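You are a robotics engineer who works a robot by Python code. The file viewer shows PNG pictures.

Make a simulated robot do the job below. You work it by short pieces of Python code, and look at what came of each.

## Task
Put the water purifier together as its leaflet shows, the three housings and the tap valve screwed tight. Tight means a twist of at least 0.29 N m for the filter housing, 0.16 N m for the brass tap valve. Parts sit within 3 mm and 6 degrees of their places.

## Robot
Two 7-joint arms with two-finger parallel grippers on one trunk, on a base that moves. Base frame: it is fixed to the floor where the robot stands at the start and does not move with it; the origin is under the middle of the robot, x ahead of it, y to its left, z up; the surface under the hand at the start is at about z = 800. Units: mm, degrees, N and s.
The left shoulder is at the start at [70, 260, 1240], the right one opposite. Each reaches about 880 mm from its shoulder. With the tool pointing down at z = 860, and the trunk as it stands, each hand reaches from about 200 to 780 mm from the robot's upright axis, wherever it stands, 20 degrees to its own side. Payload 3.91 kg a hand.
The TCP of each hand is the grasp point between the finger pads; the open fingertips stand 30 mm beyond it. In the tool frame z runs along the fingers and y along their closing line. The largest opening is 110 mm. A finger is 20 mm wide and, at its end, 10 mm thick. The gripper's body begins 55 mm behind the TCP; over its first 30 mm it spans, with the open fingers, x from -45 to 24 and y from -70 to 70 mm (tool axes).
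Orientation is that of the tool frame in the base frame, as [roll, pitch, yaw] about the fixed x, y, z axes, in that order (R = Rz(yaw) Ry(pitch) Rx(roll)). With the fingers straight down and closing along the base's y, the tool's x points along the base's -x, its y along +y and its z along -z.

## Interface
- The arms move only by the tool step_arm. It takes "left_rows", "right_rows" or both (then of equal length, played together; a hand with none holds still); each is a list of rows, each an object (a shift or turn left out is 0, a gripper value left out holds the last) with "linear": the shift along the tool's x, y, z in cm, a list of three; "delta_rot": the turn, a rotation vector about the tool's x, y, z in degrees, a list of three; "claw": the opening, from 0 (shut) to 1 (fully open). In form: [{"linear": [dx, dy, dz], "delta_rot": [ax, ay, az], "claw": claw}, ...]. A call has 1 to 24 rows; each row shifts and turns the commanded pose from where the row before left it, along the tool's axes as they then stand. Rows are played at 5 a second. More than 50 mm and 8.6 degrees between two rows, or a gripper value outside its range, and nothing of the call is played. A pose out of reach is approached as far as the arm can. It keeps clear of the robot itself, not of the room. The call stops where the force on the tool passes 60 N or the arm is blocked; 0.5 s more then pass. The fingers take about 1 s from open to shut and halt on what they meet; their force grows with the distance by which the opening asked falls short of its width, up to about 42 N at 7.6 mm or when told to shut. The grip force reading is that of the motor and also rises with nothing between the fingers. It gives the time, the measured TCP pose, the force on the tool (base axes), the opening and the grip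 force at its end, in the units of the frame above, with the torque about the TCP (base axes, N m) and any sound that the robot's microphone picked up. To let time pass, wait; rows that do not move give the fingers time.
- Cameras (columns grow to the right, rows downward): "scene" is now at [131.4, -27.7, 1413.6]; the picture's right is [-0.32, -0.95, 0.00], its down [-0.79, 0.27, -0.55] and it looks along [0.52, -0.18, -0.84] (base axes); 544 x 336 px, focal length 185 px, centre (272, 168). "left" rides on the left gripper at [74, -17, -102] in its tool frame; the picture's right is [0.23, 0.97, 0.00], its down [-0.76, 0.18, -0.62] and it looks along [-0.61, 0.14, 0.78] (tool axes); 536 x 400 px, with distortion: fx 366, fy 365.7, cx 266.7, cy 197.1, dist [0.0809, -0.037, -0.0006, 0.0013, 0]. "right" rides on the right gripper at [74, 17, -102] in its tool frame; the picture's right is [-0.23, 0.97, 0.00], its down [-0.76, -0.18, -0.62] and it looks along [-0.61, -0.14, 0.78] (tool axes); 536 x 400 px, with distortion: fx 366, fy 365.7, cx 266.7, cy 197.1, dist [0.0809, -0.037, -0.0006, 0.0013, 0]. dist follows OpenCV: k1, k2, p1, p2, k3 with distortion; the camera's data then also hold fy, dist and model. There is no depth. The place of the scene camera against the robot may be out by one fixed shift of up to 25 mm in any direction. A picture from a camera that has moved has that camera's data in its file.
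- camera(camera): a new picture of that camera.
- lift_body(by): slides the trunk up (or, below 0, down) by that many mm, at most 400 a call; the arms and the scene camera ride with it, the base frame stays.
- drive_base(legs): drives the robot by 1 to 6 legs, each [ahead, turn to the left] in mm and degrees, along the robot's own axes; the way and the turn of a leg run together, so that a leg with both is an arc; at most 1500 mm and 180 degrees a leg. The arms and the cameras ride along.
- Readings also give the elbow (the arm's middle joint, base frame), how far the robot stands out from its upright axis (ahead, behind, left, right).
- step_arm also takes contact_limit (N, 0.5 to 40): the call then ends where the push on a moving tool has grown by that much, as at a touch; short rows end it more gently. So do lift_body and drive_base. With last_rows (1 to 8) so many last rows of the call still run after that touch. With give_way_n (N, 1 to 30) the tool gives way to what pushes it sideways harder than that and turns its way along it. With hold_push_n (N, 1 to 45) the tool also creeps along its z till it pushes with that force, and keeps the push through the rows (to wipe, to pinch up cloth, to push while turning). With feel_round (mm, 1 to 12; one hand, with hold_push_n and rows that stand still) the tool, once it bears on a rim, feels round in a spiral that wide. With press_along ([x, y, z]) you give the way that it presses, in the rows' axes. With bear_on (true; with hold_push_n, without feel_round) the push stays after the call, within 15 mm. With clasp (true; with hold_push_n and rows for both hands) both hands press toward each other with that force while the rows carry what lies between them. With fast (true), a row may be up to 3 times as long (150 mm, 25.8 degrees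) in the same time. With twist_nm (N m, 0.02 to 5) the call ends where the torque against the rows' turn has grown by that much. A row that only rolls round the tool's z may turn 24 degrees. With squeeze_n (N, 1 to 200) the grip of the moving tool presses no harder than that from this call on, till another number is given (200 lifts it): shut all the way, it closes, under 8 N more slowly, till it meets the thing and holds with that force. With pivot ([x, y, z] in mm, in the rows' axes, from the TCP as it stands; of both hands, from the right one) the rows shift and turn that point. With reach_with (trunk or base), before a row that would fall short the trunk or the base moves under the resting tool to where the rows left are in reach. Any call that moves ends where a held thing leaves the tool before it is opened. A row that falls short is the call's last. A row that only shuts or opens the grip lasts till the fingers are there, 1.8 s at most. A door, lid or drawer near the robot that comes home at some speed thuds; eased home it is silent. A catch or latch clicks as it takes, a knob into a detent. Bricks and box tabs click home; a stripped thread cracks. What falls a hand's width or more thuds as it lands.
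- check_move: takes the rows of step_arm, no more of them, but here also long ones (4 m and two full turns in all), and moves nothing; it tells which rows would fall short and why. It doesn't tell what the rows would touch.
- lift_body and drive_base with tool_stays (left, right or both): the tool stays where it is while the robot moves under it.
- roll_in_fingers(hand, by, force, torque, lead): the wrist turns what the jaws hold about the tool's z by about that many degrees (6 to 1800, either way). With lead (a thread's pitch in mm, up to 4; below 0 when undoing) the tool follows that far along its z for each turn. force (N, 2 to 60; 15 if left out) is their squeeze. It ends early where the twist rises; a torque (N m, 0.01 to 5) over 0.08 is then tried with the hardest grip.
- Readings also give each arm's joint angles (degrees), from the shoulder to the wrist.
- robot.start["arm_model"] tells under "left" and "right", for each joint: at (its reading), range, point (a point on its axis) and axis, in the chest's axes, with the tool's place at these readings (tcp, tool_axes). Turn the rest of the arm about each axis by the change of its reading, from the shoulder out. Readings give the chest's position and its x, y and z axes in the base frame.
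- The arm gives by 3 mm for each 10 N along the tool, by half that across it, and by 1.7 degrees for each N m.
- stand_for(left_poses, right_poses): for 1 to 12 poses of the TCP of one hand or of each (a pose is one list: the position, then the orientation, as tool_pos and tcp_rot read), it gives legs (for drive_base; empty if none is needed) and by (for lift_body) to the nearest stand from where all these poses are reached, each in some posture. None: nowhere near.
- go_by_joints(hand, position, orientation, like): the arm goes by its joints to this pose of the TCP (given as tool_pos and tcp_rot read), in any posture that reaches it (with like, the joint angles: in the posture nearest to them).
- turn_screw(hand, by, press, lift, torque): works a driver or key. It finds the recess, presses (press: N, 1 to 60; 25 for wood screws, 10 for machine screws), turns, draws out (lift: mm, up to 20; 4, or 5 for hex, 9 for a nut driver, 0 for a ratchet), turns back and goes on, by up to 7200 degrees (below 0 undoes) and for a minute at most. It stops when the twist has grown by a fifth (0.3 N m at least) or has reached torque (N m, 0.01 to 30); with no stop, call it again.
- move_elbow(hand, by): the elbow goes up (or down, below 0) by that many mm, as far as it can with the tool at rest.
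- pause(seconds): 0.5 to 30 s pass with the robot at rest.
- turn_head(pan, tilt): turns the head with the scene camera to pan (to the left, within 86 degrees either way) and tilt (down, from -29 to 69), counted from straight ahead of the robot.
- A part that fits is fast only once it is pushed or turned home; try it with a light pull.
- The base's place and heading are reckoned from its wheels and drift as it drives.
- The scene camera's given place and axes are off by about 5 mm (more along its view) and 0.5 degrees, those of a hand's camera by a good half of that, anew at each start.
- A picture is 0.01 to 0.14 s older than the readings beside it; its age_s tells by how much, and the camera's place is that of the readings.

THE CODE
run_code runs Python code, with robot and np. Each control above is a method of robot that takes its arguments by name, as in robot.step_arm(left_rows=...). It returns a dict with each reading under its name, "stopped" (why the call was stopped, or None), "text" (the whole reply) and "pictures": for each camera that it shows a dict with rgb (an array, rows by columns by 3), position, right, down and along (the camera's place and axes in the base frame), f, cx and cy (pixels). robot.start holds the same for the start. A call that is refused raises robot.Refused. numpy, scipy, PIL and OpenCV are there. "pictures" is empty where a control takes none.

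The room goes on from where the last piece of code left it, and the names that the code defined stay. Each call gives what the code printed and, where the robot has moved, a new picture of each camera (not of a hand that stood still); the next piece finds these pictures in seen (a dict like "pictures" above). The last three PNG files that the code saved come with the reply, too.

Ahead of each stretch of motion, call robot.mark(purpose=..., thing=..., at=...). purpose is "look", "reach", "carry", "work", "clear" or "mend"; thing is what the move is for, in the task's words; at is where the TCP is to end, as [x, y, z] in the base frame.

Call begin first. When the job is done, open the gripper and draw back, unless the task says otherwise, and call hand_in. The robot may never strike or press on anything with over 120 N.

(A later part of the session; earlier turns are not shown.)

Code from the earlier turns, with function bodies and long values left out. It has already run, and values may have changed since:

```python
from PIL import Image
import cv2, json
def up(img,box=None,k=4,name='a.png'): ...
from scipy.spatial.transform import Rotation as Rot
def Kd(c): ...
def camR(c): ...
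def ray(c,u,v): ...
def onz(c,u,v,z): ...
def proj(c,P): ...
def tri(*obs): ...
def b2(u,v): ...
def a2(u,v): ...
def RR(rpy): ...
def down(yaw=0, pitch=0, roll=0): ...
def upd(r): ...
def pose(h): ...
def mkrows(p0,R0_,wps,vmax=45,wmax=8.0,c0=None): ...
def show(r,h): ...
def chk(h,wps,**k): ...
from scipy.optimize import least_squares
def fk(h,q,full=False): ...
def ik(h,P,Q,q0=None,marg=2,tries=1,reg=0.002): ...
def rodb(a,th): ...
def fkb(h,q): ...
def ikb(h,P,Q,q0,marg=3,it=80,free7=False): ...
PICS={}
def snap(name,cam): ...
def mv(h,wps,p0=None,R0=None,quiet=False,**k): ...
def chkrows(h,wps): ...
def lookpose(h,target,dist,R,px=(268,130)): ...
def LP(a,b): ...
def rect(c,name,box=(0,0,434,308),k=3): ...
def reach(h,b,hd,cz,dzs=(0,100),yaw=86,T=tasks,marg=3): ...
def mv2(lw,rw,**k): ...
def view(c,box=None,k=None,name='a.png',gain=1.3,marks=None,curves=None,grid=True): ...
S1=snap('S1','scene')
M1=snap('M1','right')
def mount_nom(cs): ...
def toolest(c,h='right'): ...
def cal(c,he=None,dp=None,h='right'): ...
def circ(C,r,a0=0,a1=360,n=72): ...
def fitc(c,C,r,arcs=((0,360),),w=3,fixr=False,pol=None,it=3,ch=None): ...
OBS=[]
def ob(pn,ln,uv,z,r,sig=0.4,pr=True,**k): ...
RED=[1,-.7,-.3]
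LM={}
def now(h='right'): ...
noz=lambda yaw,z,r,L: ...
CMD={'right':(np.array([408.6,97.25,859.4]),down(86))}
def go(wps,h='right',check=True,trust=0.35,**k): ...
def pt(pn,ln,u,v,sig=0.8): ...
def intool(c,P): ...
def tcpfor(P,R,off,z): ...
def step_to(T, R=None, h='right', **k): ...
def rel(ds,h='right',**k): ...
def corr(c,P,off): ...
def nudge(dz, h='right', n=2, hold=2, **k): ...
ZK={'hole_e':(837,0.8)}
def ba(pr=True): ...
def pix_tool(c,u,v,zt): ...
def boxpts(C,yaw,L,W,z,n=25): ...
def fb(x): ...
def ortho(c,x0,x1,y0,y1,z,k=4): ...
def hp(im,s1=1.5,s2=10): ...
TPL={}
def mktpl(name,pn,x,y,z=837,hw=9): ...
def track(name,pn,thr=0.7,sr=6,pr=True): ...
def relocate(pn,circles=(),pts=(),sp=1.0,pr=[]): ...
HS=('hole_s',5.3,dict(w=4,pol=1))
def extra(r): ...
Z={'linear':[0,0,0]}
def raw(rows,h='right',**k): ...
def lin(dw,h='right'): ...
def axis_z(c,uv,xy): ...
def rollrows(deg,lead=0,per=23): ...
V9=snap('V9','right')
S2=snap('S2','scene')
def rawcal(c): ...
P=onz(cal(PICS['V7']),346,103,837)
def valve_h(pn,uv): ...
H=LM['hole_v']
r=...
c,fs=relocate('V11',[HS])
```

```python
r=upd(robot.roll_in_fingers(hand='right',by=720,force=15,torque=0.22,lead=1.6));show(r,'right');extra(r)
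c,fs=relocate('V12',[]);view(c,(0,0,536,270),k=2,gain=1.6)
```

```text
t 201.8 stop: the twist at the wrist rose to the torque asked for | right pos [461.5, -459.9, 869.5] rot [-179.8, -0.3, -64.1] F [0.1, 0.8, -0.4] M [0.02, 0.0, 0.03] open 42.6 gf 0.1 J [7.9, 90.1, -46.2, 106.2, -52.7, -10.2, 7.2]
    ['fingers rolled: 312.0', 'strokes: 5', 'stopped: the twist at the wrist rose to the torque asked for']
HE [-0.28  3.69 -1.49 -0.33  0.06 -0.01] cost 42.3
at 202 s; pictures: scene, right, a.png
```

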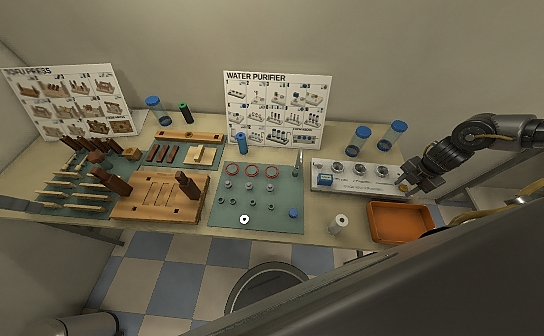

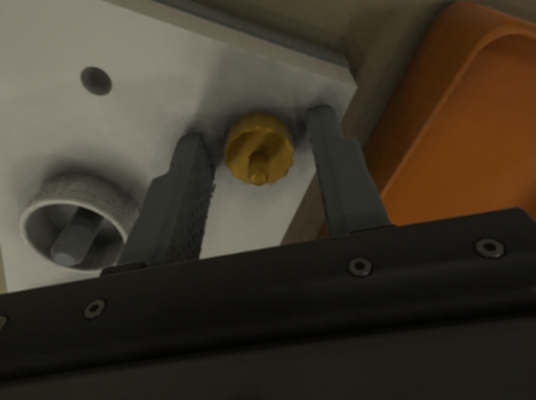

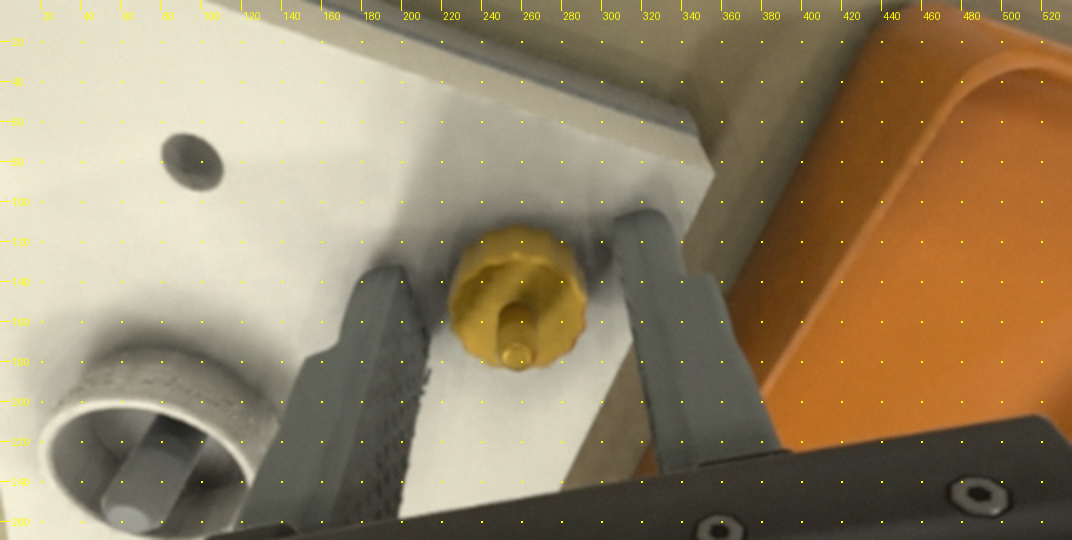

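```python
ob('V12','hole_s',(95.5,80),837,5.3,w=3,pol=1);pt('V12','c_fr',356.5,86,0.6)
ba(pr=['hole_v','hole_s','knob']);valve_h('V12',(257.7,177))
CMD['right']=now();p,R=CMD['right'];K=LM['knob']
w=[dict(p=p+[0,0,30],n=1),dict(p=[455,-400,935],R=down(100)),dict(p=[445,-260,945],R=down(95)),dict(p=[400,-130,945]),dict(p=[K[0],K[1]-8,905]),dict(p=[K[0],K[1],880],R=down(95))]
chkrows('right',w)
```

```text
V12 hole_s [ 525.63 -469.45  837.  ] r 5.42 rms 0.01 n 90 [95.86 81.05]
HE [-0.24  3.64 -1.51 -0.34  0.07 -0.  ] cost 45.8
knob [370.97 -50.74 823.61] sd [0.38 0.59 0.93] r [15.1, 15.2, 15.2] res [0.2, 0.1, 0.1]
hole_v [ 463.97 -459.42  837.  ] sd [0.41 0.55 0.8 ] r [6.3] res [0.0]
hole_s [ 528.15 -470.26  837.72] sd [0.47 0.36 0.44] r [5.3, 5.3, 5.3, 5.3, 5.3, 5.3, 5.3, 5.3, 5.4] res [0.1, 0.1, 0.1, 0.0, 0.0, 0.1, 0.0, 0.1, 0.1]
V12 tool [ 464.27 -460.01  870.1 ] z (np.float64(864.3452653283923), np.float64(0.2100440291687718)) hole in tool [-0.81  0.09 33.1 ]
14 every row is in reach
at 202 s; pictures: scene
```

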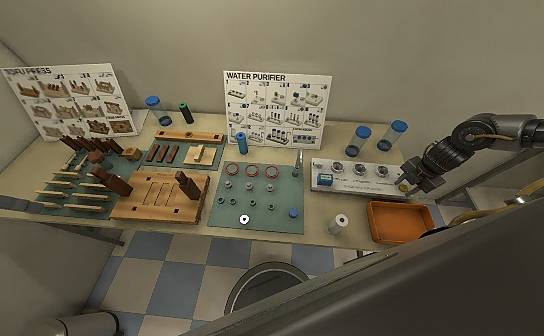

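```python
robot.mark(purpose='clear',thing='brass tap valve',at=[462,-459,900])
r=go([dict(p=p+[0,0,30],n=1,c=48)],trust=0)
robot.mark(purpose='reach',thing='blue knob',at=[K[0],K[1],841])
r=go([dict(p=[455,-400,935],R=down(100)),dict(p=[445,-260,945],R=down(90)),dict(p=[395,-130,950]),dict(p=[K[0],K[1]-8,910]),dict(p=[K[0],K[1],895],n=1),dict(p=[K[0],K[1],872],R=down(85),n=2),dict(n=2)],trust=0.5)
M8=snap('M8','right');f=[ob('M8','knob',LM['knob'],823.6,15.1,w=6,pol=-1,ch=[-.5,0,1],arcs=((-10,190),))]
c=cal(M8);print(intool(c,f[0]['C']));view(c,(180,30,350,200),curves=[f[0]['pts'],proj(c,circ([*f[0]['C'][:2],805],15.1,190,350))],gain=1.6)
```

```text
t 202.9 stop: None | right pos [461.5, -460.3, 900.9] rot [-179.8, -0.3, -64.1] F [-0.2, -0.7, 0.1] M [-0.03, 0.0, 0.0] open 47.9 gf 0.1 J [8.8, 94.1, -45.2, 110.0, -54.0, -8.2, 9.9]
   err [-0.48 -0.73  1.12] [-0.03 -0.05  0.05]
t 206.8 stop: None | right pos [371.7, -50.7, 871.1] rot [-179.6, -0.2, -95.2] F [0.0, -0.6, -0.3] M [0.0, 0.0, 0.0] open 47.9 gf 0.0 J [80.7, 21.7, -120.3, 127.5, -67.6, -27.2, 128.3]
   err [ 1.47 -0.5  -1.02] [-0.14 -0.32 -0.11]
M8 knob [371.57 -52.34 823.6 ] r 15.65 rms 0.74 n 47 [259.84 119.75]
[ 1.09  1.05 47.42]
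at 207 s; pictures: scene, right, a.png
```

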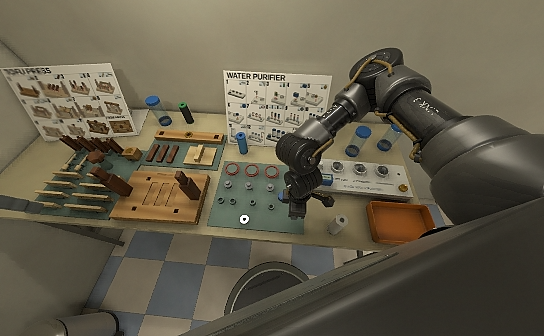

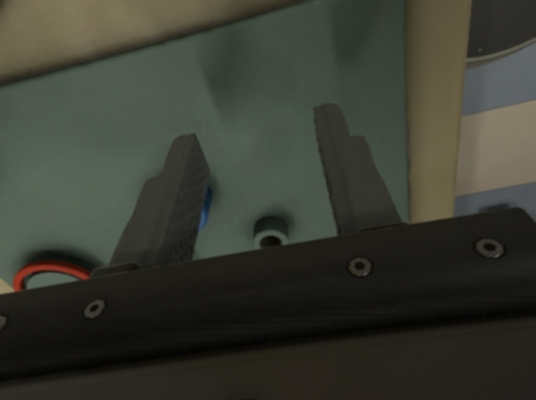

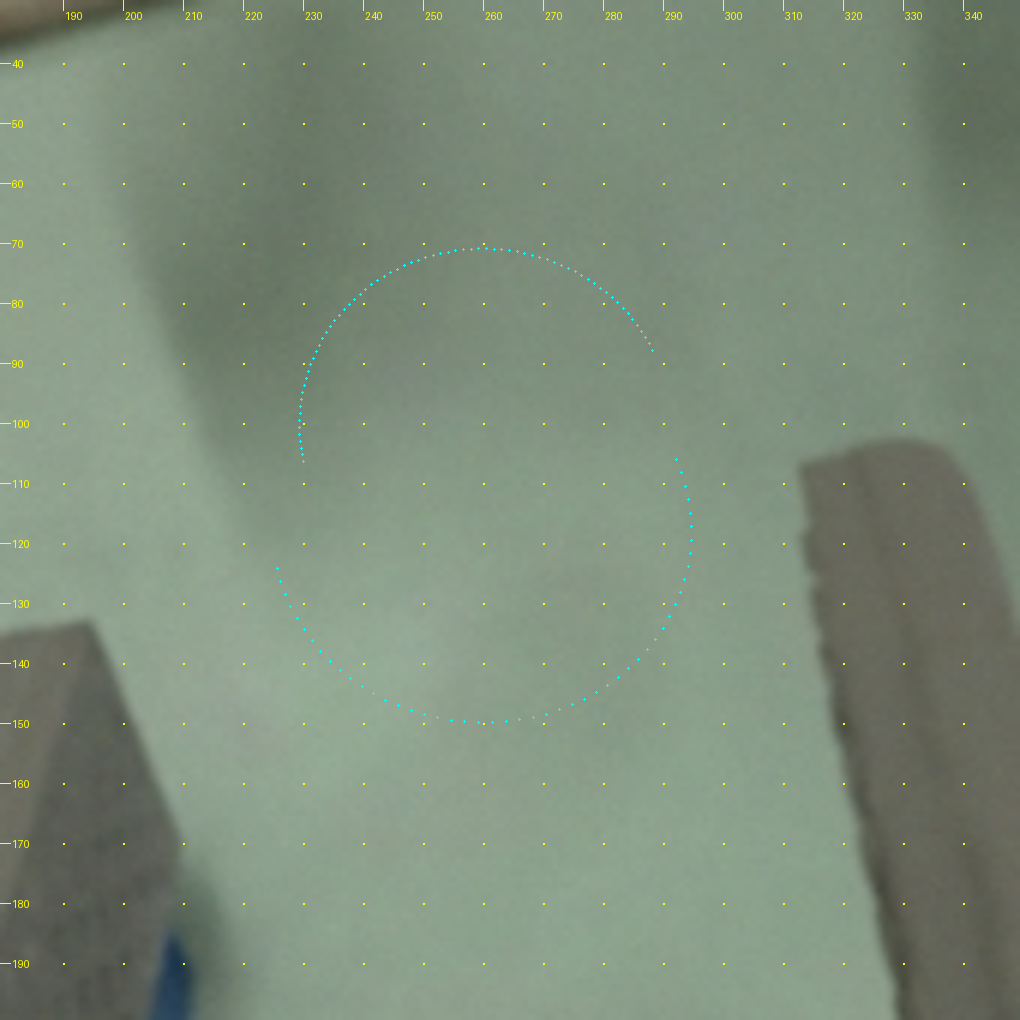

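```python
OBS[:]=[o for o in OBS if o[0]!='M8']
S3=snap('S3','scene')
print(r['text'])
print(proj(c,[[393.6,29.7,816]]),onz(c,270,238,816),onz(c,200,207,815),onz(c,211,195,808))
a=[cv2.resize(x['rgb'][150:250,230:370],None,fx=7,fy=7,interpolation=cv2.INTER_CUBIC) for x in (S2,S3)]
Image.fromarray(np.clip(np.concatenate(a,0)*1.3,0,255).astype(np.uint8)).save('b.png')
view(c,(120,130,320,280),gain=1.8)
```

```text
time_s: 206.8
left_tool_pos: [265.5, 554.3, 1132.5]
left_tcp_rot: [179.8, 10.0, 179.7]
left_wrist_force: [0.0, 0.1, -0.4]
left_mean force: [0.1, -0.06, -0.37]
left_moment: [0.01, 0.01, -0.01]
left_opening: 110.3
left_gripper_force: 0.0
left_joint angles: [130.1, 66.1, -122.5, 121.7, -77.5, 10.1, 123.0]
left_elbow: [-4.9, 635.0, 1399.6]
right_tool_pos: [371.7, -50.7, 871.1]
right_tcp_rot: [-179.6, -0.2, -95.2]
right_wrist_force: [0.0, -0.6, -0.3]
right_mean force: [0.06, 0.28, -0.11]
right_moment: [0.0, 0.0, 0.0]
right_opening: 47.9
right_gripper_force: 0.0
right_joint angles: [80.7, 21.7, -120.3, 127.5, -67.6, -27.2, 128.3]
right_elbow: [528.7, -204.2, 1225.2]
right joints allow a turn about the tool's z of: [40.0, -300.0]
trunk travel left (down, up): [-809.0, 131.0]
robot x, y, heading: [3.3, -3.3, 20.6]
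stands out: [501.0, 284.0, 673.0, 449.0]
chest position: [-0.1, -0.3, 1299.3]
chest axes: [[0.9378, 0.3472, 0.0001], [-0.3472, 0.9378, 0.0002], [0.0, -0.0002, 1.0]]
head pan, tilt: [-18.8, 56.9]
[[269.73 241.35]] [392.56  27.04 816.  ] [422.93  -7.9  815.  ] [416.54  -9.13 808.  ]
at 207 s; pictures: b.png, a.png
```

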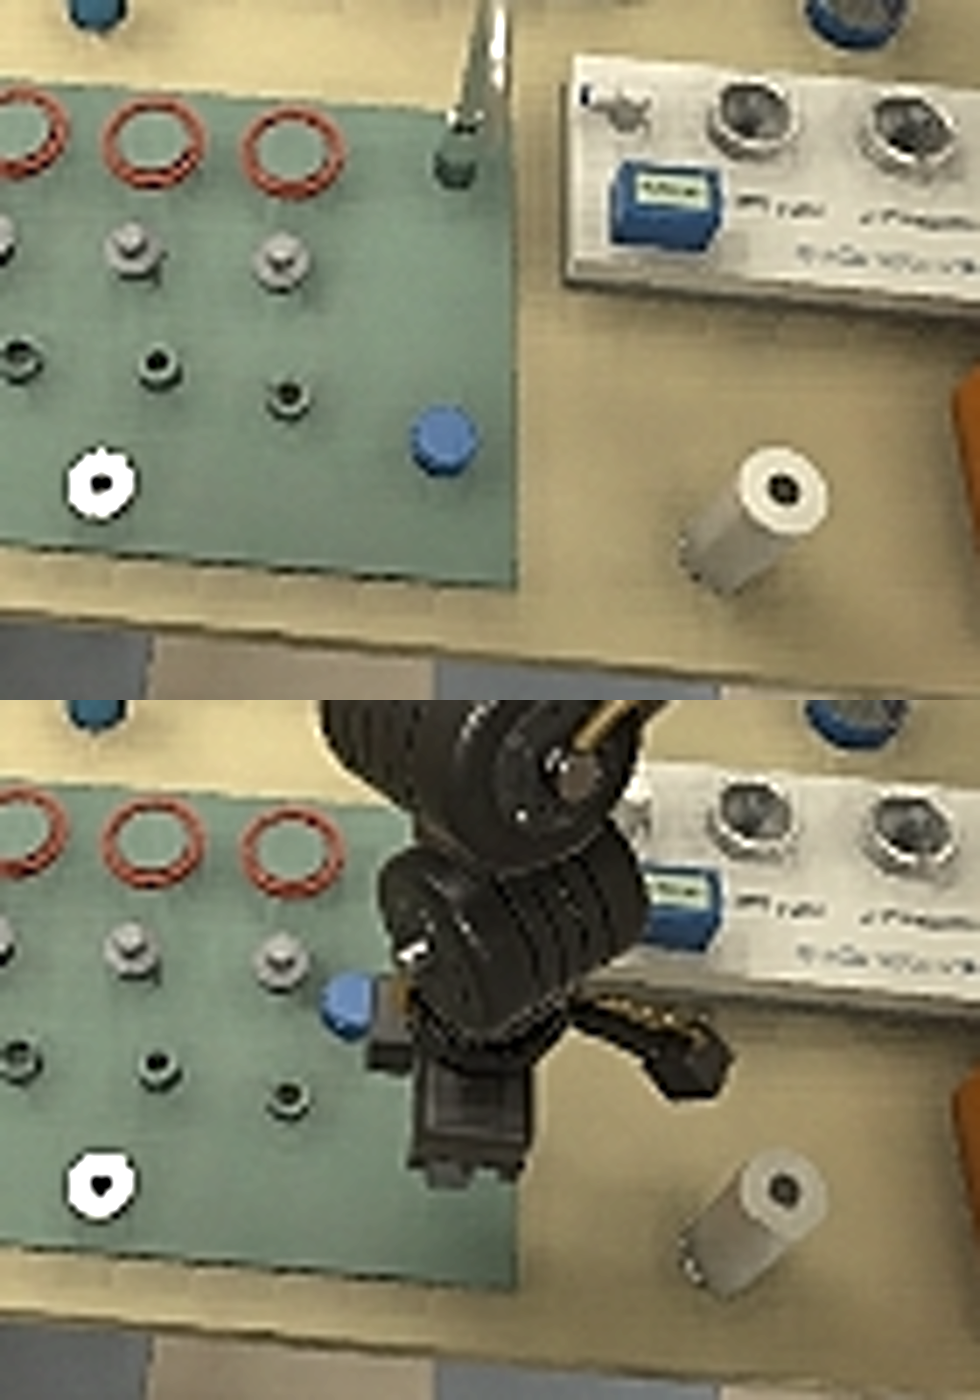

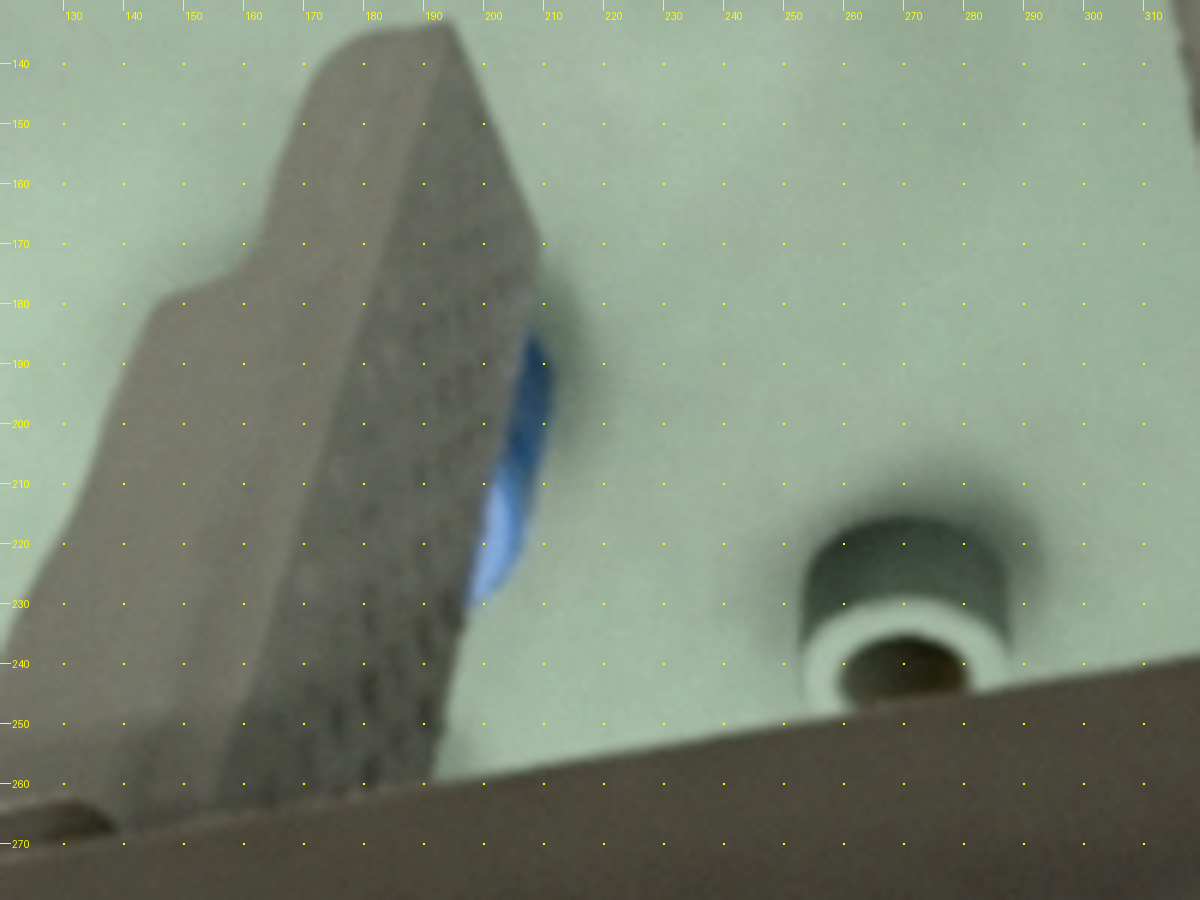

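```python
for n,sc,uv in [('old',S2,(293.2,212.2)),('new',S3,(280.6,193.3))]: print(n,onz(sc,*uv,823.6))
def hand_curves(p,R,op=110):
    cs=[]
    def box(x0,x1,y0,y1,z0,z1):
        P=[]
        for a in np.linspace(0,1,20):
            for y in(y0,y1):
                for z in(z0,z1): P.append([x0+a*(x1-x0),y,z])
            for x in(x0,x1):
                for z in(z0,z1): P.append([x,y0+a*(y1-y0),z])
                for y in(y0,y1): P.append([x,y,z0+a*(z1-z0)])
        return p+R.apply(P)
    cs.append(box(-45,24,-70,70,-85,-55))
    for z,r_ in[(-135,40),(-190,50)]: cs.append(p+R.apply(circ([0,0,z],r_)))
    cs.append(p+R.apply(circ([74,17,-102],3,n=8)))
    return cs
p,R=toolest(M1);view(S1,(280,40,380,190),name='a.png',curves=[proj(S1,x) for x in hand_curves(p,R)],gain=1.7)
p,R=toolest(PICS['V9']);view(S2,(385,115,500,205),name='b.png',curves=[proj(S2,x) for x in hand_curves(p,R)],gain=1.7)
p,R=toolest(M8);view(S3,(260,110,350,230),name='c.png',curves=[proj(S3,x) for x in hand_curves(p,R)],gain=1.7)
```

```text
old [366.02 -50.85 823.6 ]
new [439.86  -5.17 823.6 ]
at 207 s; pictures: a.png, b.png, c.png
```

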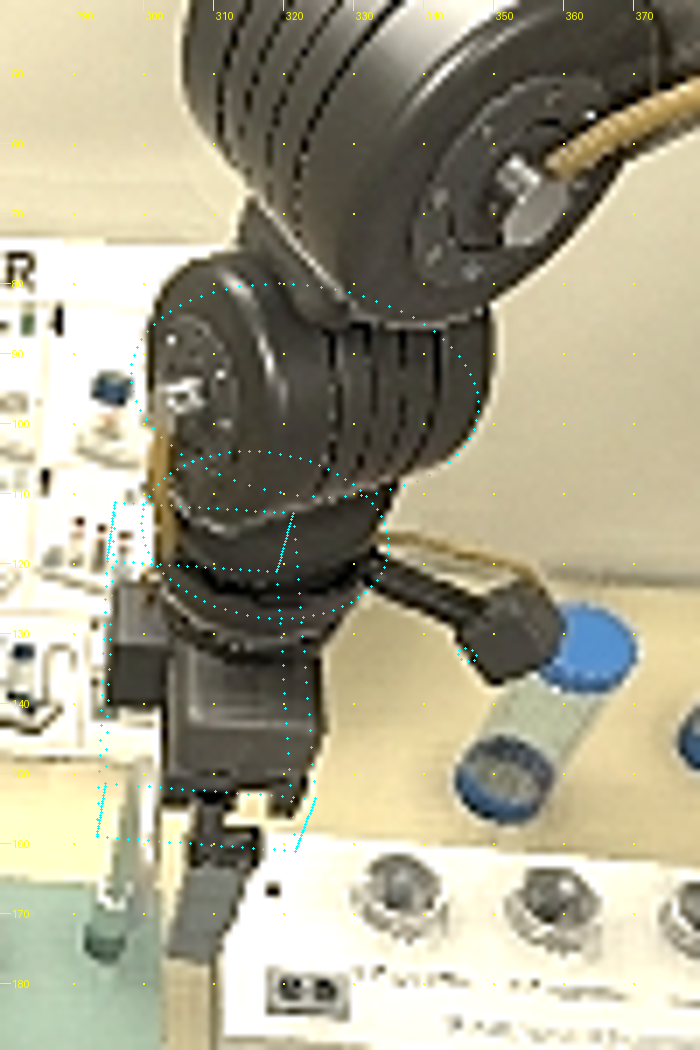

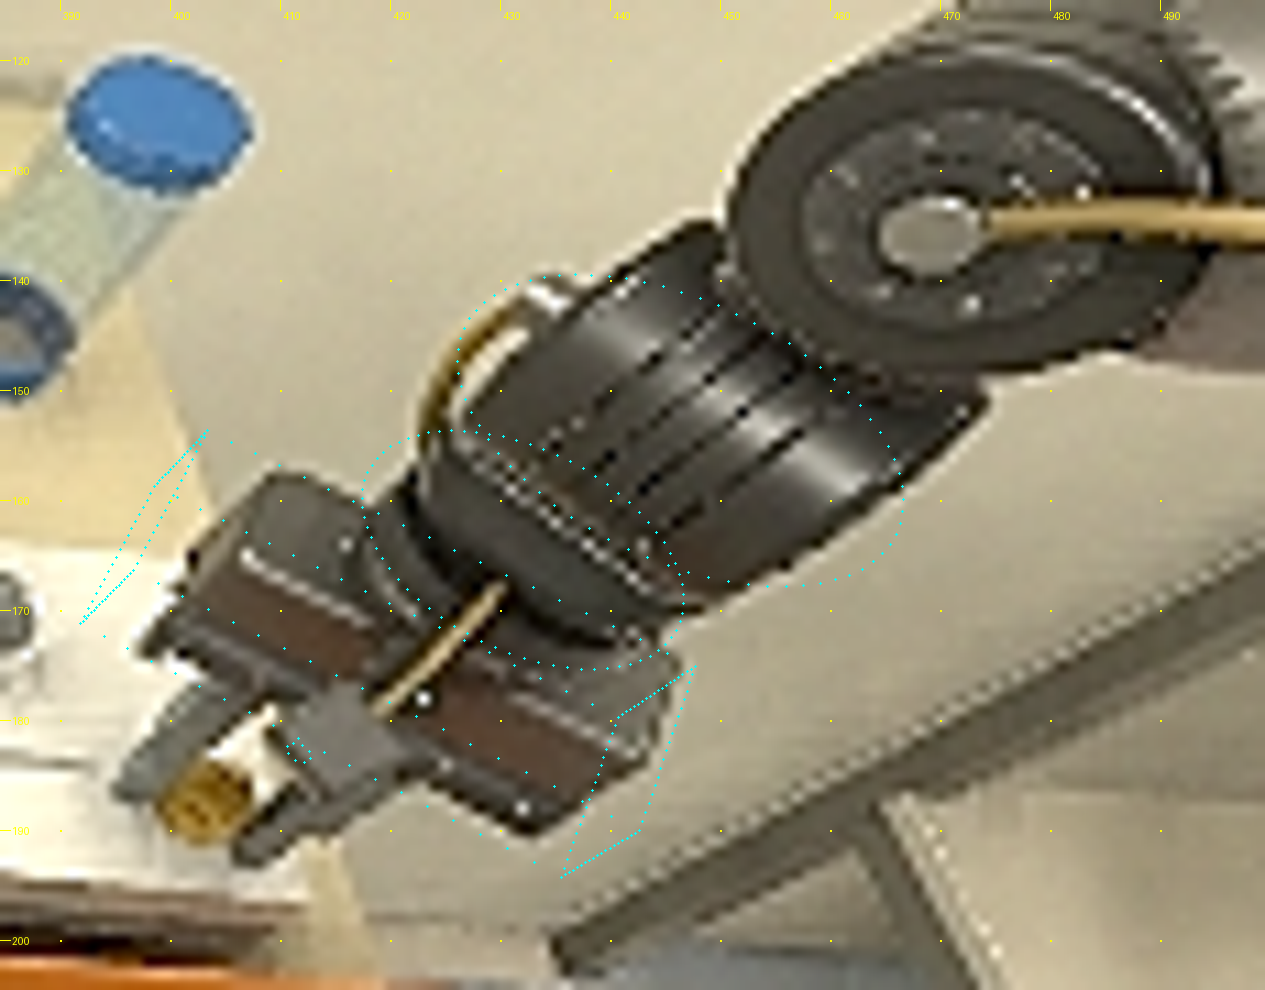

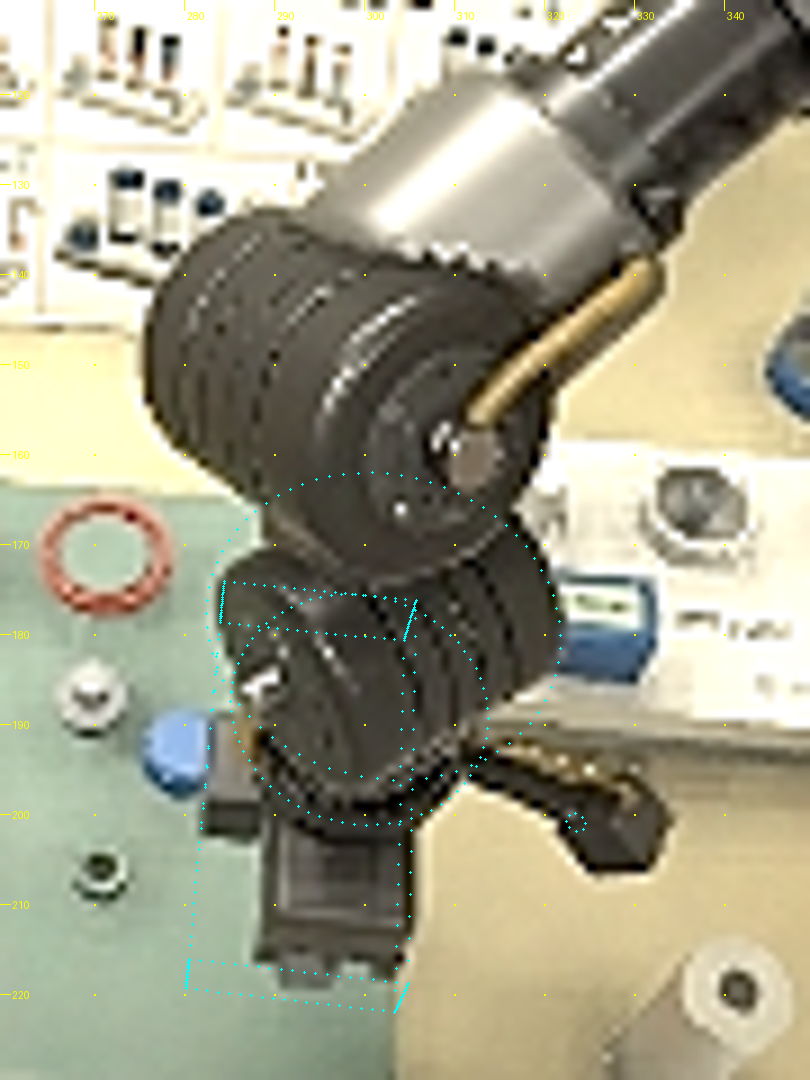

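```python
def boxs(x0,x1,y0,y1,z0,z1,d=6):
    g=[np.linspace(a,b,max(2,int(abs(b-a)/d)+1)) for a,b in((x0,x1),(y0,y1),(z0,z1))]
    P=np.stack(np.meshgrid(*g,indexing='ij'),-1);m=np.ones(P.shape[:3],bool);m[1:-1,1:-1,1:-1]=False;return P[m]
def cyl(r_,z0,z1,d=8): return np.concatenate([circ([0,0,z],r_,n=36) for z in np.arange(z0,z1+.1,d)])
def handpts(op,h='right'):
    sg=1 if h=='right' else -1
    P=[boxs(-24,24,-65,65,-107,-55),boxs(-45,-24,-25,25,-100,-55),cyl(38,-155,-107),cyl(52,-240,-152),boxs(64,102,sg*19-19,sg*19+19,-133,-92),np.linspace([35,sg*8,-138],[80,sg*18,-125],10)]
    for s_ in(-1,1): P+=[boxs(-10,10,s_*op/2,s_*(op/2+10),14,30,4),boxs(-10,10,s_*op/2,s_*(op/2+16),-55,14)]
    return np.concatenate(P)
arch=[(543,-64,805),(543,-64,972),(532,-63,992),(507,-61.5,1003),(481,-59.6,997),(467.5,-58.5,974),(467.5,-58.5,948)]
OBST={'spout':[(arch[i],arch[i+1],7) for i in range(len(arch)-1)],'white':[((316,-192,800),(316,-192,895),20)],'blue':[((660,160,800),(660,160,895),20)],'h1':[((671,-332,800),(671,-332,925),32)],'h2':[((706,-486,800),(706,-486,925),32)],'post':[((428,325,830),(428,325,970),25)]}
def segd(P,a,b):
    a=np.array(a,float);b=np.array(b,float);t=np.clip((P-a)@(b-a)/((b-a)@(b-a)),0,1);return np.linalg.norm(P-a-t[:,None]*(b-a),axis=1)
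def clear(wps,op=50,held=None,h='right',start=None,skip=()):
    p,R=start or CMD[h];HP=handpts(op,h)
    if held is not None: HP=np.concatenate([HP,held])
    res={}
    for w in wps:
        q=np.array(w['p'],float) if w.get('p') is not None else p;Q=w.get('R') if w.get('R') is not None else R
        rv=(R.inv()*Q).as_rotvec();n=max(1,int(max(np.linalg.norm(q-p)/10,np.linalg.norm(rv)/0.08)))
        for i in range(1,n+1):
            pi=p+(q-p)*i/n;P=pi+(R*Rot.from_rotvec(rv*i/n)).apply(HP)
            for k,v in OBST.items():
                if k in skip: continue
                d=min(segd(P,a,b).min()-r_ for a,b,r_ in v)
                if d<res.get(k,(1e9,))[0]: res[k]=(round(float(d)),pi.round().tolist())
        p,R=q,Q
    out={k:v for k,v in res.items() if v[0]<45};print('clear',out);return min([v[0] for v in res.values()] or [99])
for pit in (0,-10):
  for yaw in (70,85,100):
    w=[dict(p=[400,-18,885],R=down(yaw,pit)),dict(p=[433,-6,878]),dict(p=[433,-6,841])];print(yaw,pit,end=' ');clear(w)
```

```text
70 0 clear {'spout': (-3, [411.0, -14.0, 883.0])}
85 0 clear {'spout': (5, [400.0, -18.0, 885.0])}
100 0 clear {'spout': (9, [386.0, -34.0, 878.0])}
70 -10 clear {'spout': (3, [411.0, -14.0, 883.0])}
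85 -10 clear {'spout': (9, [393.0, -26.0, 882.0])}
100 -10 clear {'spout': (12, [386.0, -34.0, 878.0])}
at 207 s; pictures: none, as the robot has not moved
```

```python
for pit in (0,-10,-15):
  for yaw in (85,95):
    w=[dict(p=[378,-8,880],R=down(yaw,pit)),dict(p=[433,-6,876]),dict(p=[433,-6,841])];print(yaw,pit,end=' ');clear(w)
chkrows('right',[dict(p=[378,-8,880],R=down(90,-10)),dict(p=[433,-6,876]),dict(p=[433,-6,841]),dict(p=[433,-6,876]),dict(p=[385,-8,900]),dict(p=[385,-110,940]),dict(p=[440,-260,940]),dict(p=[464,-459,920]),dict(p=[464,-459,885])])
```

```text
85 0 clear {'spout': (10, [433.0, -6.0, 841.0])}
95 0 clear {'spout': (10, [433.0, -6.0, 841.0])}
85 -10 clear {'spout': (23, [375.0, -29.0, 876.0])}
95 -10 clear {'spout': (23, [433.0, -6.0, 841.0])}
85 -15 clear {'spout': (24, [375.0, -29.0, 876.0])}
95 -15 clear {'spout': (23, [433.0, -6.0, 841.0])}
21 every row is in reach
at 207 s; pictures: scene
```

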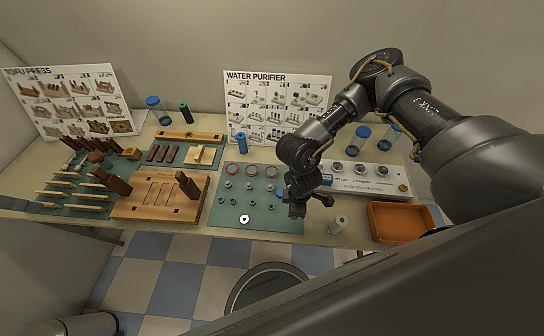

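```python
RK=down(88,-10)
robot.mark(purpose='reach',thing='blue knob',at=[433,-2,841])
r=go([dict(p=[378,-8,880],R=RK),dict(p=[420,-2,880],c=52),dict(p=[433,-2,872],n=2),dict(n=2)],trust=0.5)
M9=snap('M9','right');c=cal(M9);view(c,(60,0,400,240),gain=1.6)
```

```text
t 208.8 stop: None | right pos [433.2, -1.6, 873.1] rot [180.0, -10.2, -92.3] F [-1.4, 0.5, 0.3] M [0.01, -0.02, -0.02] open 51.8 gf 0.0 J [85.4, 11.5, -121.3, 107.2, -69.3, -8.9, 117.6]
   err [0.2  0.53 0.54] [-0.11  0.04 -0.16]
at 209 s; pictures: scene, right, a.png
```

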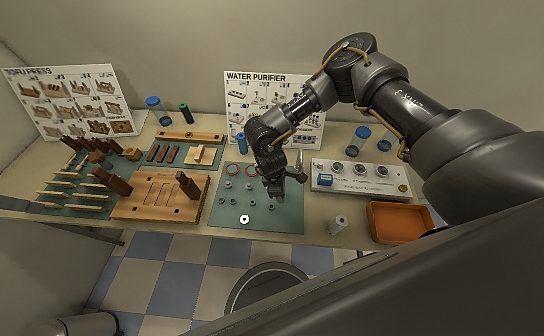

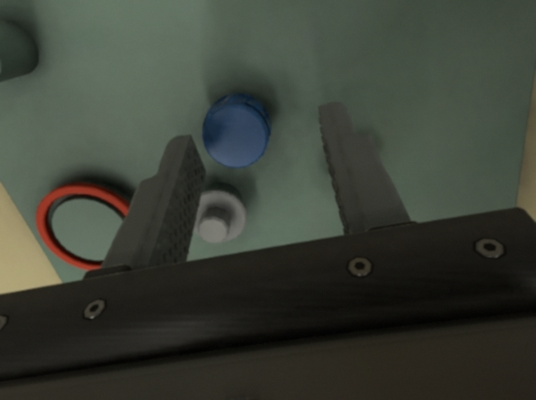

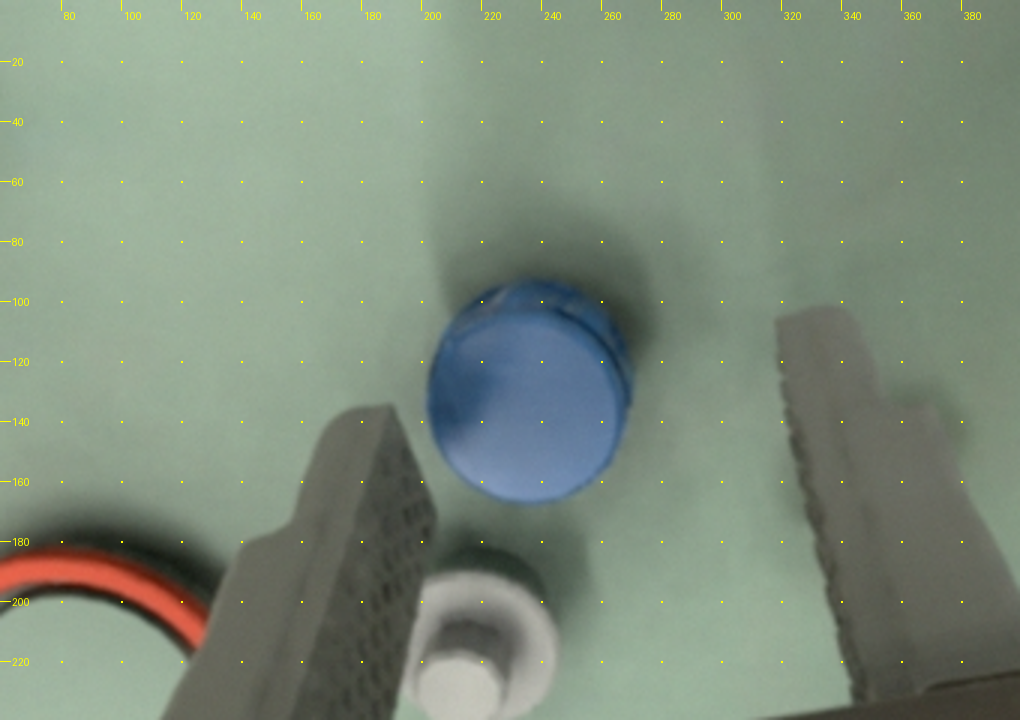

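```python
f=[ob('M9','knob2',(235,134.5),823.6,15.1,w=4,pol=-1,ch=[-.5,0,1],arcs=((-10,190),)),ob('M9','cap3',LM['cap3'],836.5,7,w=4,pol=-1),ob('M9','ring3',LM['ring3'],817.5,29.3,w=4,pol=-1,ch=RED,arcs=((-90,100),))]
ZK['knob2']=(823.6,.7);ba(pr=['knob2','cap3','ring3']);c=cal(M9);K=LM['knob2'].copy()
G=np.r_[K[:2],841]+[4.2*np.cos(np.radians(88)),4.2*np.sin(np.radians(88)),0]
d=G-c['T'][0];print(d)
p,R=CMD['right'];w=[dict(p=p+[d[0],d[1],-6],n=1,c=46),dict(p=p+d,v=14),dict(n=1),dict(c=0,n=1)]
if clear(w,46)>8:
    r=go(w,squeeze_n=200,trust=0)
    G5=snap('G5','right');c=cal(G5);view(c,(190,70,330,210),gain=1.6,curves=[proj(c,circ(K,15.1))])
```

```text
M9 knob2 [445.61  -5.25 823.6 ] r 15.26 rms 0.38 n 48 [234.9  136.88]
M9 cap3 [468.52  34.5  836.5 ] r 6.85 rms 0.25 n 87 [212.36 230.76]
M9 ring3 [542.33  29.23 817.5 ] r 28.83 rms 0.11 n 40 [ 89.99 231.05]
HE [-0.19  3.67 -1.56 -0.34  0.06 -0.  ] cost 47.2
cap3 [468.51  34.9  836.66] sd [0.47 0.48 0.8 ] r [6.8, 7.6, 6.8, 6.9] res [0.4, 0.1, 0.2, 0.1]
ring3 [542.7   29.94 817.56] sd [0.75 0.6  1.13] r [29.3, 29.4, 28.9] res [0.2, 0.3, 0.3]
knob2 [445.69  -4.81 823.6 ] sd [0.48 0.52 0.7 ] r [15.3] res [0.0]
[ 12.66   0.52 -31.81]
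clear {'spout': (17, [446.0, -1.0, 840.0])}
t 210.8 stop: None | right pos [444.6, -1.0, 838.8] rot [179.9, -10.3, -92.3] F [1.0, 0.7, 0.7] M [-0.01, -0.01, 0.01] open 32.6 gf 42.0 J [81.8, 11.3, -122.7, 100.6, -67.1, -10.2, 112.2]
   err [-1.4   0.12 -0.92] [-0.13  0.14 -0.16]
at 211 s; pictures: scene, right, a.png
```

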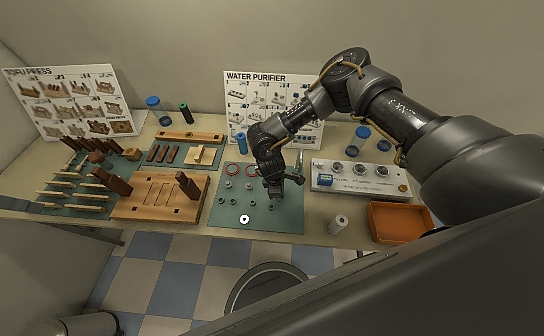

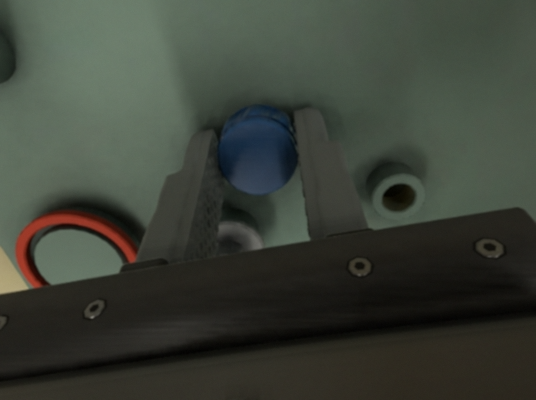

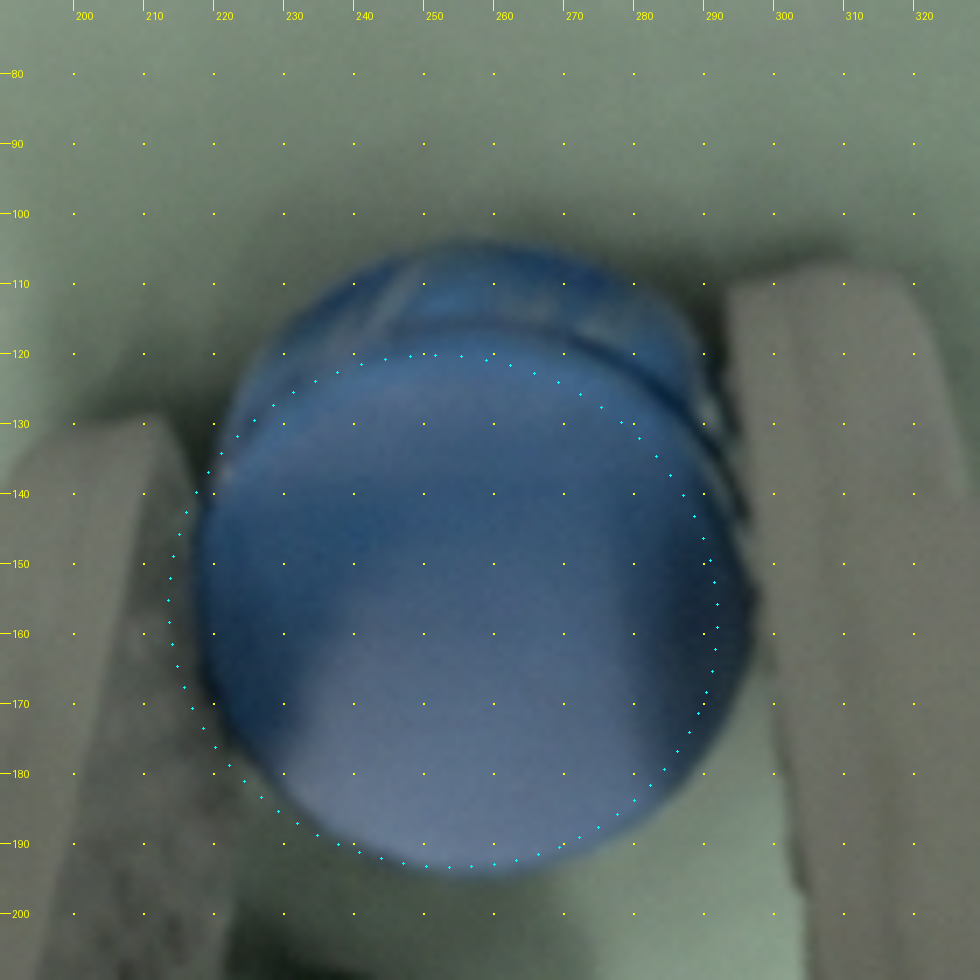

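```python
ob('G5','ring3',LM['ring3'],817.5,29.2,w=4,pol=-1,ch=RED,arcs=((-150,60),));ba(pr=[]);c=cal(G5)
g=fitc(c,K+[-1,0,0],15.4,w=4,pol=-1,ch=[-.5,0,1],arcs=((20,170),));print(g['C'],g['r'],g['rms'])
KT=intool(c,g['C']);print(KT,c['T'][0])
def tcp_for(P,R,off): return np.array(P,float)-R.apply(off)
def wcorr(c,P,off):
    p,R=c['T'];d=np.array(P)-(p+R.apply(off));return np.array([d[0],d[1],0])
robot.mark(purpose='carry',thing='blue knob',at=[464,-455,886])
p,R=CMD['right'];H=LM['hole_v'];T=tcp_for([H[0],H[1],864.4+19+9],RK,KT);print(T)
w=[dict(p=p+[0,0,28],v=14),dict(p=[385,-4,895]),dict(p=[378,-40,925]),dict(p=[388,-120,945]),dict(p=[440,-260,945]),dict(p=T+[-3,18,30]),dict(p=T+[0,0,18],n=1),dict(p=T,n=3),dict(n=3)]
if clear(w,33)>8:
    r=go(w,trust=0.5)
    c,fs=relocate('K1',[('hole_s',5.3,dict(w=8,pol=1))]);view(c,(0,0,450,270),k=3,marks=proj(c,[LM['c_fr'],LM['c_br']]),curves=[fs[0]['pts']]);print(wcorr(c,LM['hole_v'],KT))
```

```text
G5 ring3 [542.22  29.51 817.5 ] r 28.57 rms 0.13 n 42 [ 79.07 265.48]
HE [-0.18  3.63 -1.6  -0.35  0.06  0.  ] cost 47.4
[445.07  -2.15 823.6 ] 13.380946303380444 0.10880776668727207
[-1.7  -0.65 16.11] [444.51  -0.95 839.75]
[ 463.37 -458.28  908.56]
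clear {'spout': (15, [384.0, -90.0, 938.0])}
t 215.7 stop: None | right pos [462.9, -458.2, 906.7] rot [180.0, -10.2, -92.3] F [0.1, 0.9, -0.4] M [0.0, 0.01, 0.0] open 32.6 gf 42.1 J [100.9, 87.8, -131.3, 112.7, -68.9, -18.0, 46.3]
   err [-0.29 -0.5  -1.49] [-0.11  0.03 -0.16]
K1 hole_s [ 526.04 -470.84  837.72] r 5.32 rms 0.01 n 90 [142.79 132.31]
K1 t_MEM shift [-1.86  0.07  0.  ] ncc 0.98
HE [-0.14  3.63 -1.61 -0.34  0.06  0.01] cost 50.6
[-1.67  0.22  0.  ]
at 216 s; pictures: scene, right, a.png
```

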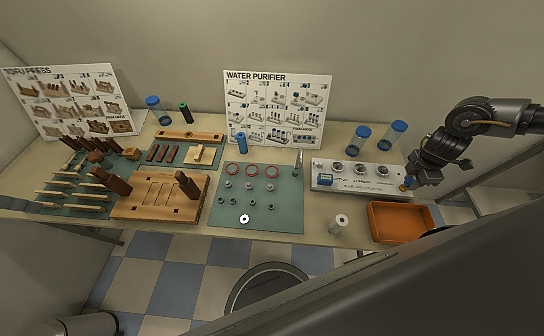

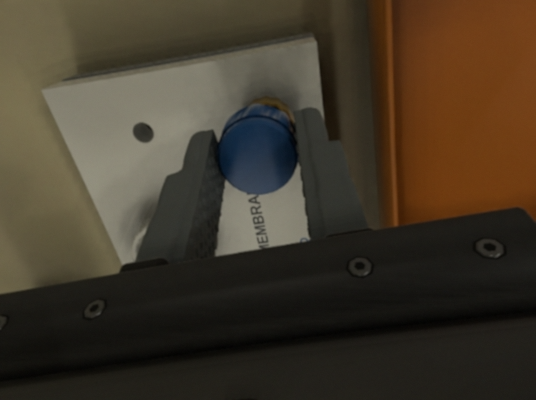

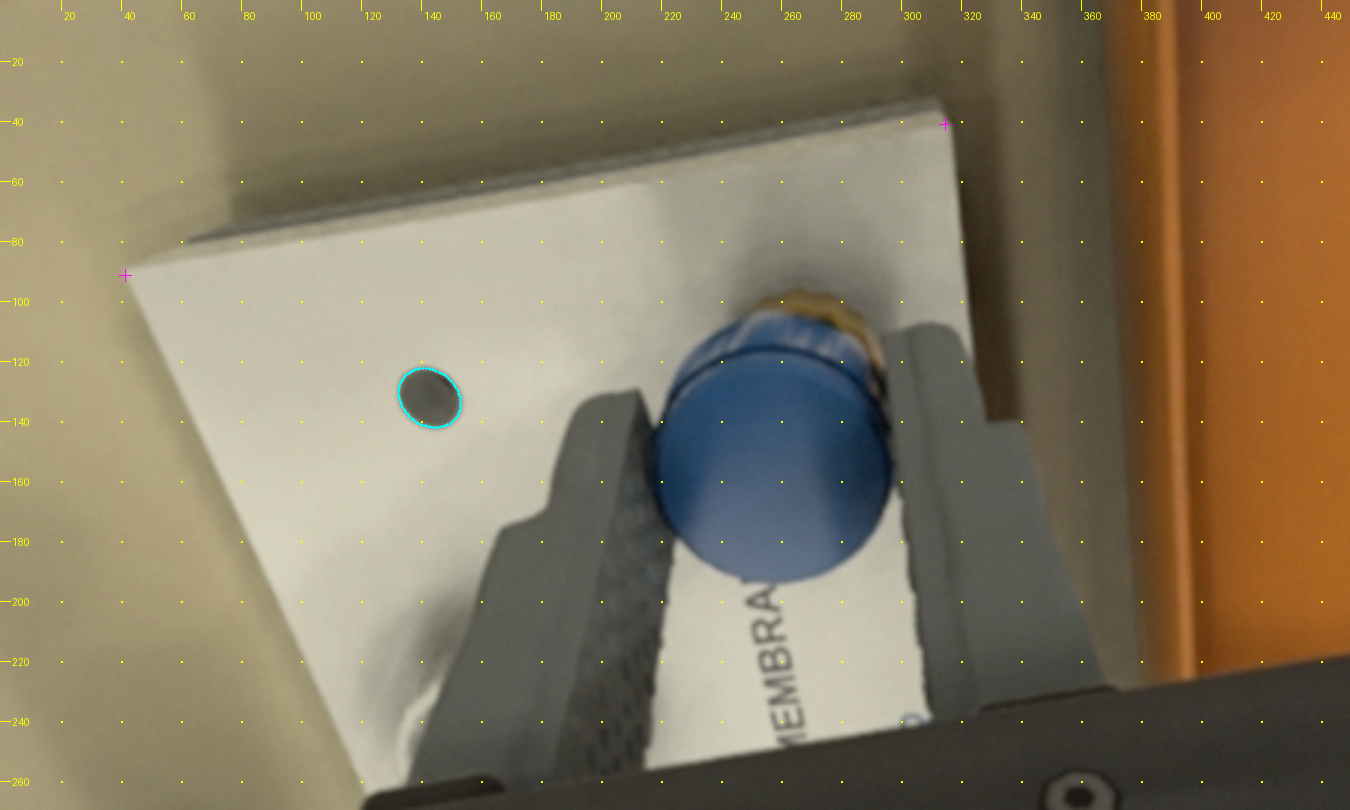

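```python
def pnp(pn,sxy=3,sz=0.8,syaw=0.5,only=None):
    c0=PICS[pn];oo=[o for o in OBS if o[0]==pn and o[1] in LM and (only is None or o[1] in only)]
    P=np.array([LM[o[1]] for o in oo]);UV=np.array([o[2:4] for o in oo]);SG=np.array([max(o[4],0.4) for o in oo])[:,None]
    def f(dp): return np.r_[dp/np.array([sxy,sxy,sz,.12,.12,syaw]),((proj(cal(c0,dp=dp),P)-UV)/SG).ravel()]
    o=least_squares(f,np.zeros(6),loss='soft_l1',f_scale=2);c0['dp']=o.x
    print('pnp',pn,'dp',o.x,{a[1]:round(float(np.linalg.norm(b)),1) for a,b in zip(oo,o.fun[6:].reshape(-1,2)*SG)})
    return cal(c0)
pt('K1','c_fr',316.6,40.5,0.6);pt('K1','c_br',41,89.5,0.6)
c=pnp('K1');K1obs=[o for o in OBS if o[0]=='K1'];OBS[:]=[o for o in OBS if o[0]!='K1']
p,R=c['T'];P0=p+R.apply([0.9,-0.5,15.7])
g=fitc(c,P0,15.6,w=3,arcs=((20,160),(215,320)));print(intool(c,g['C']),g['r'],g['rms'])
H=LM['hole_v']
view(c,(200,80,320,205),gain=1.6,curves=[g['pts'],proj(c,circ([H[0],H[1],837.5],13.2,200,350)),proj(c,circ([H[0],H[1],851],13.2,200,350)),proj(c,circ(g['C']-[0,0,19],15.2,200,340))])
```

```text
pnp K1 dp [ 2.4   0.43 -0.95 -0.01  0.01  0.38] {'hole_s': 0.2, 't_MEM': 0.2, 'c_fr': 0.4, 'c_br': 0.3}
[ 1.34  0.09 15.78] 15.725433837602266 0.24914304397815037
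at 216 s; pictures: a.png
```

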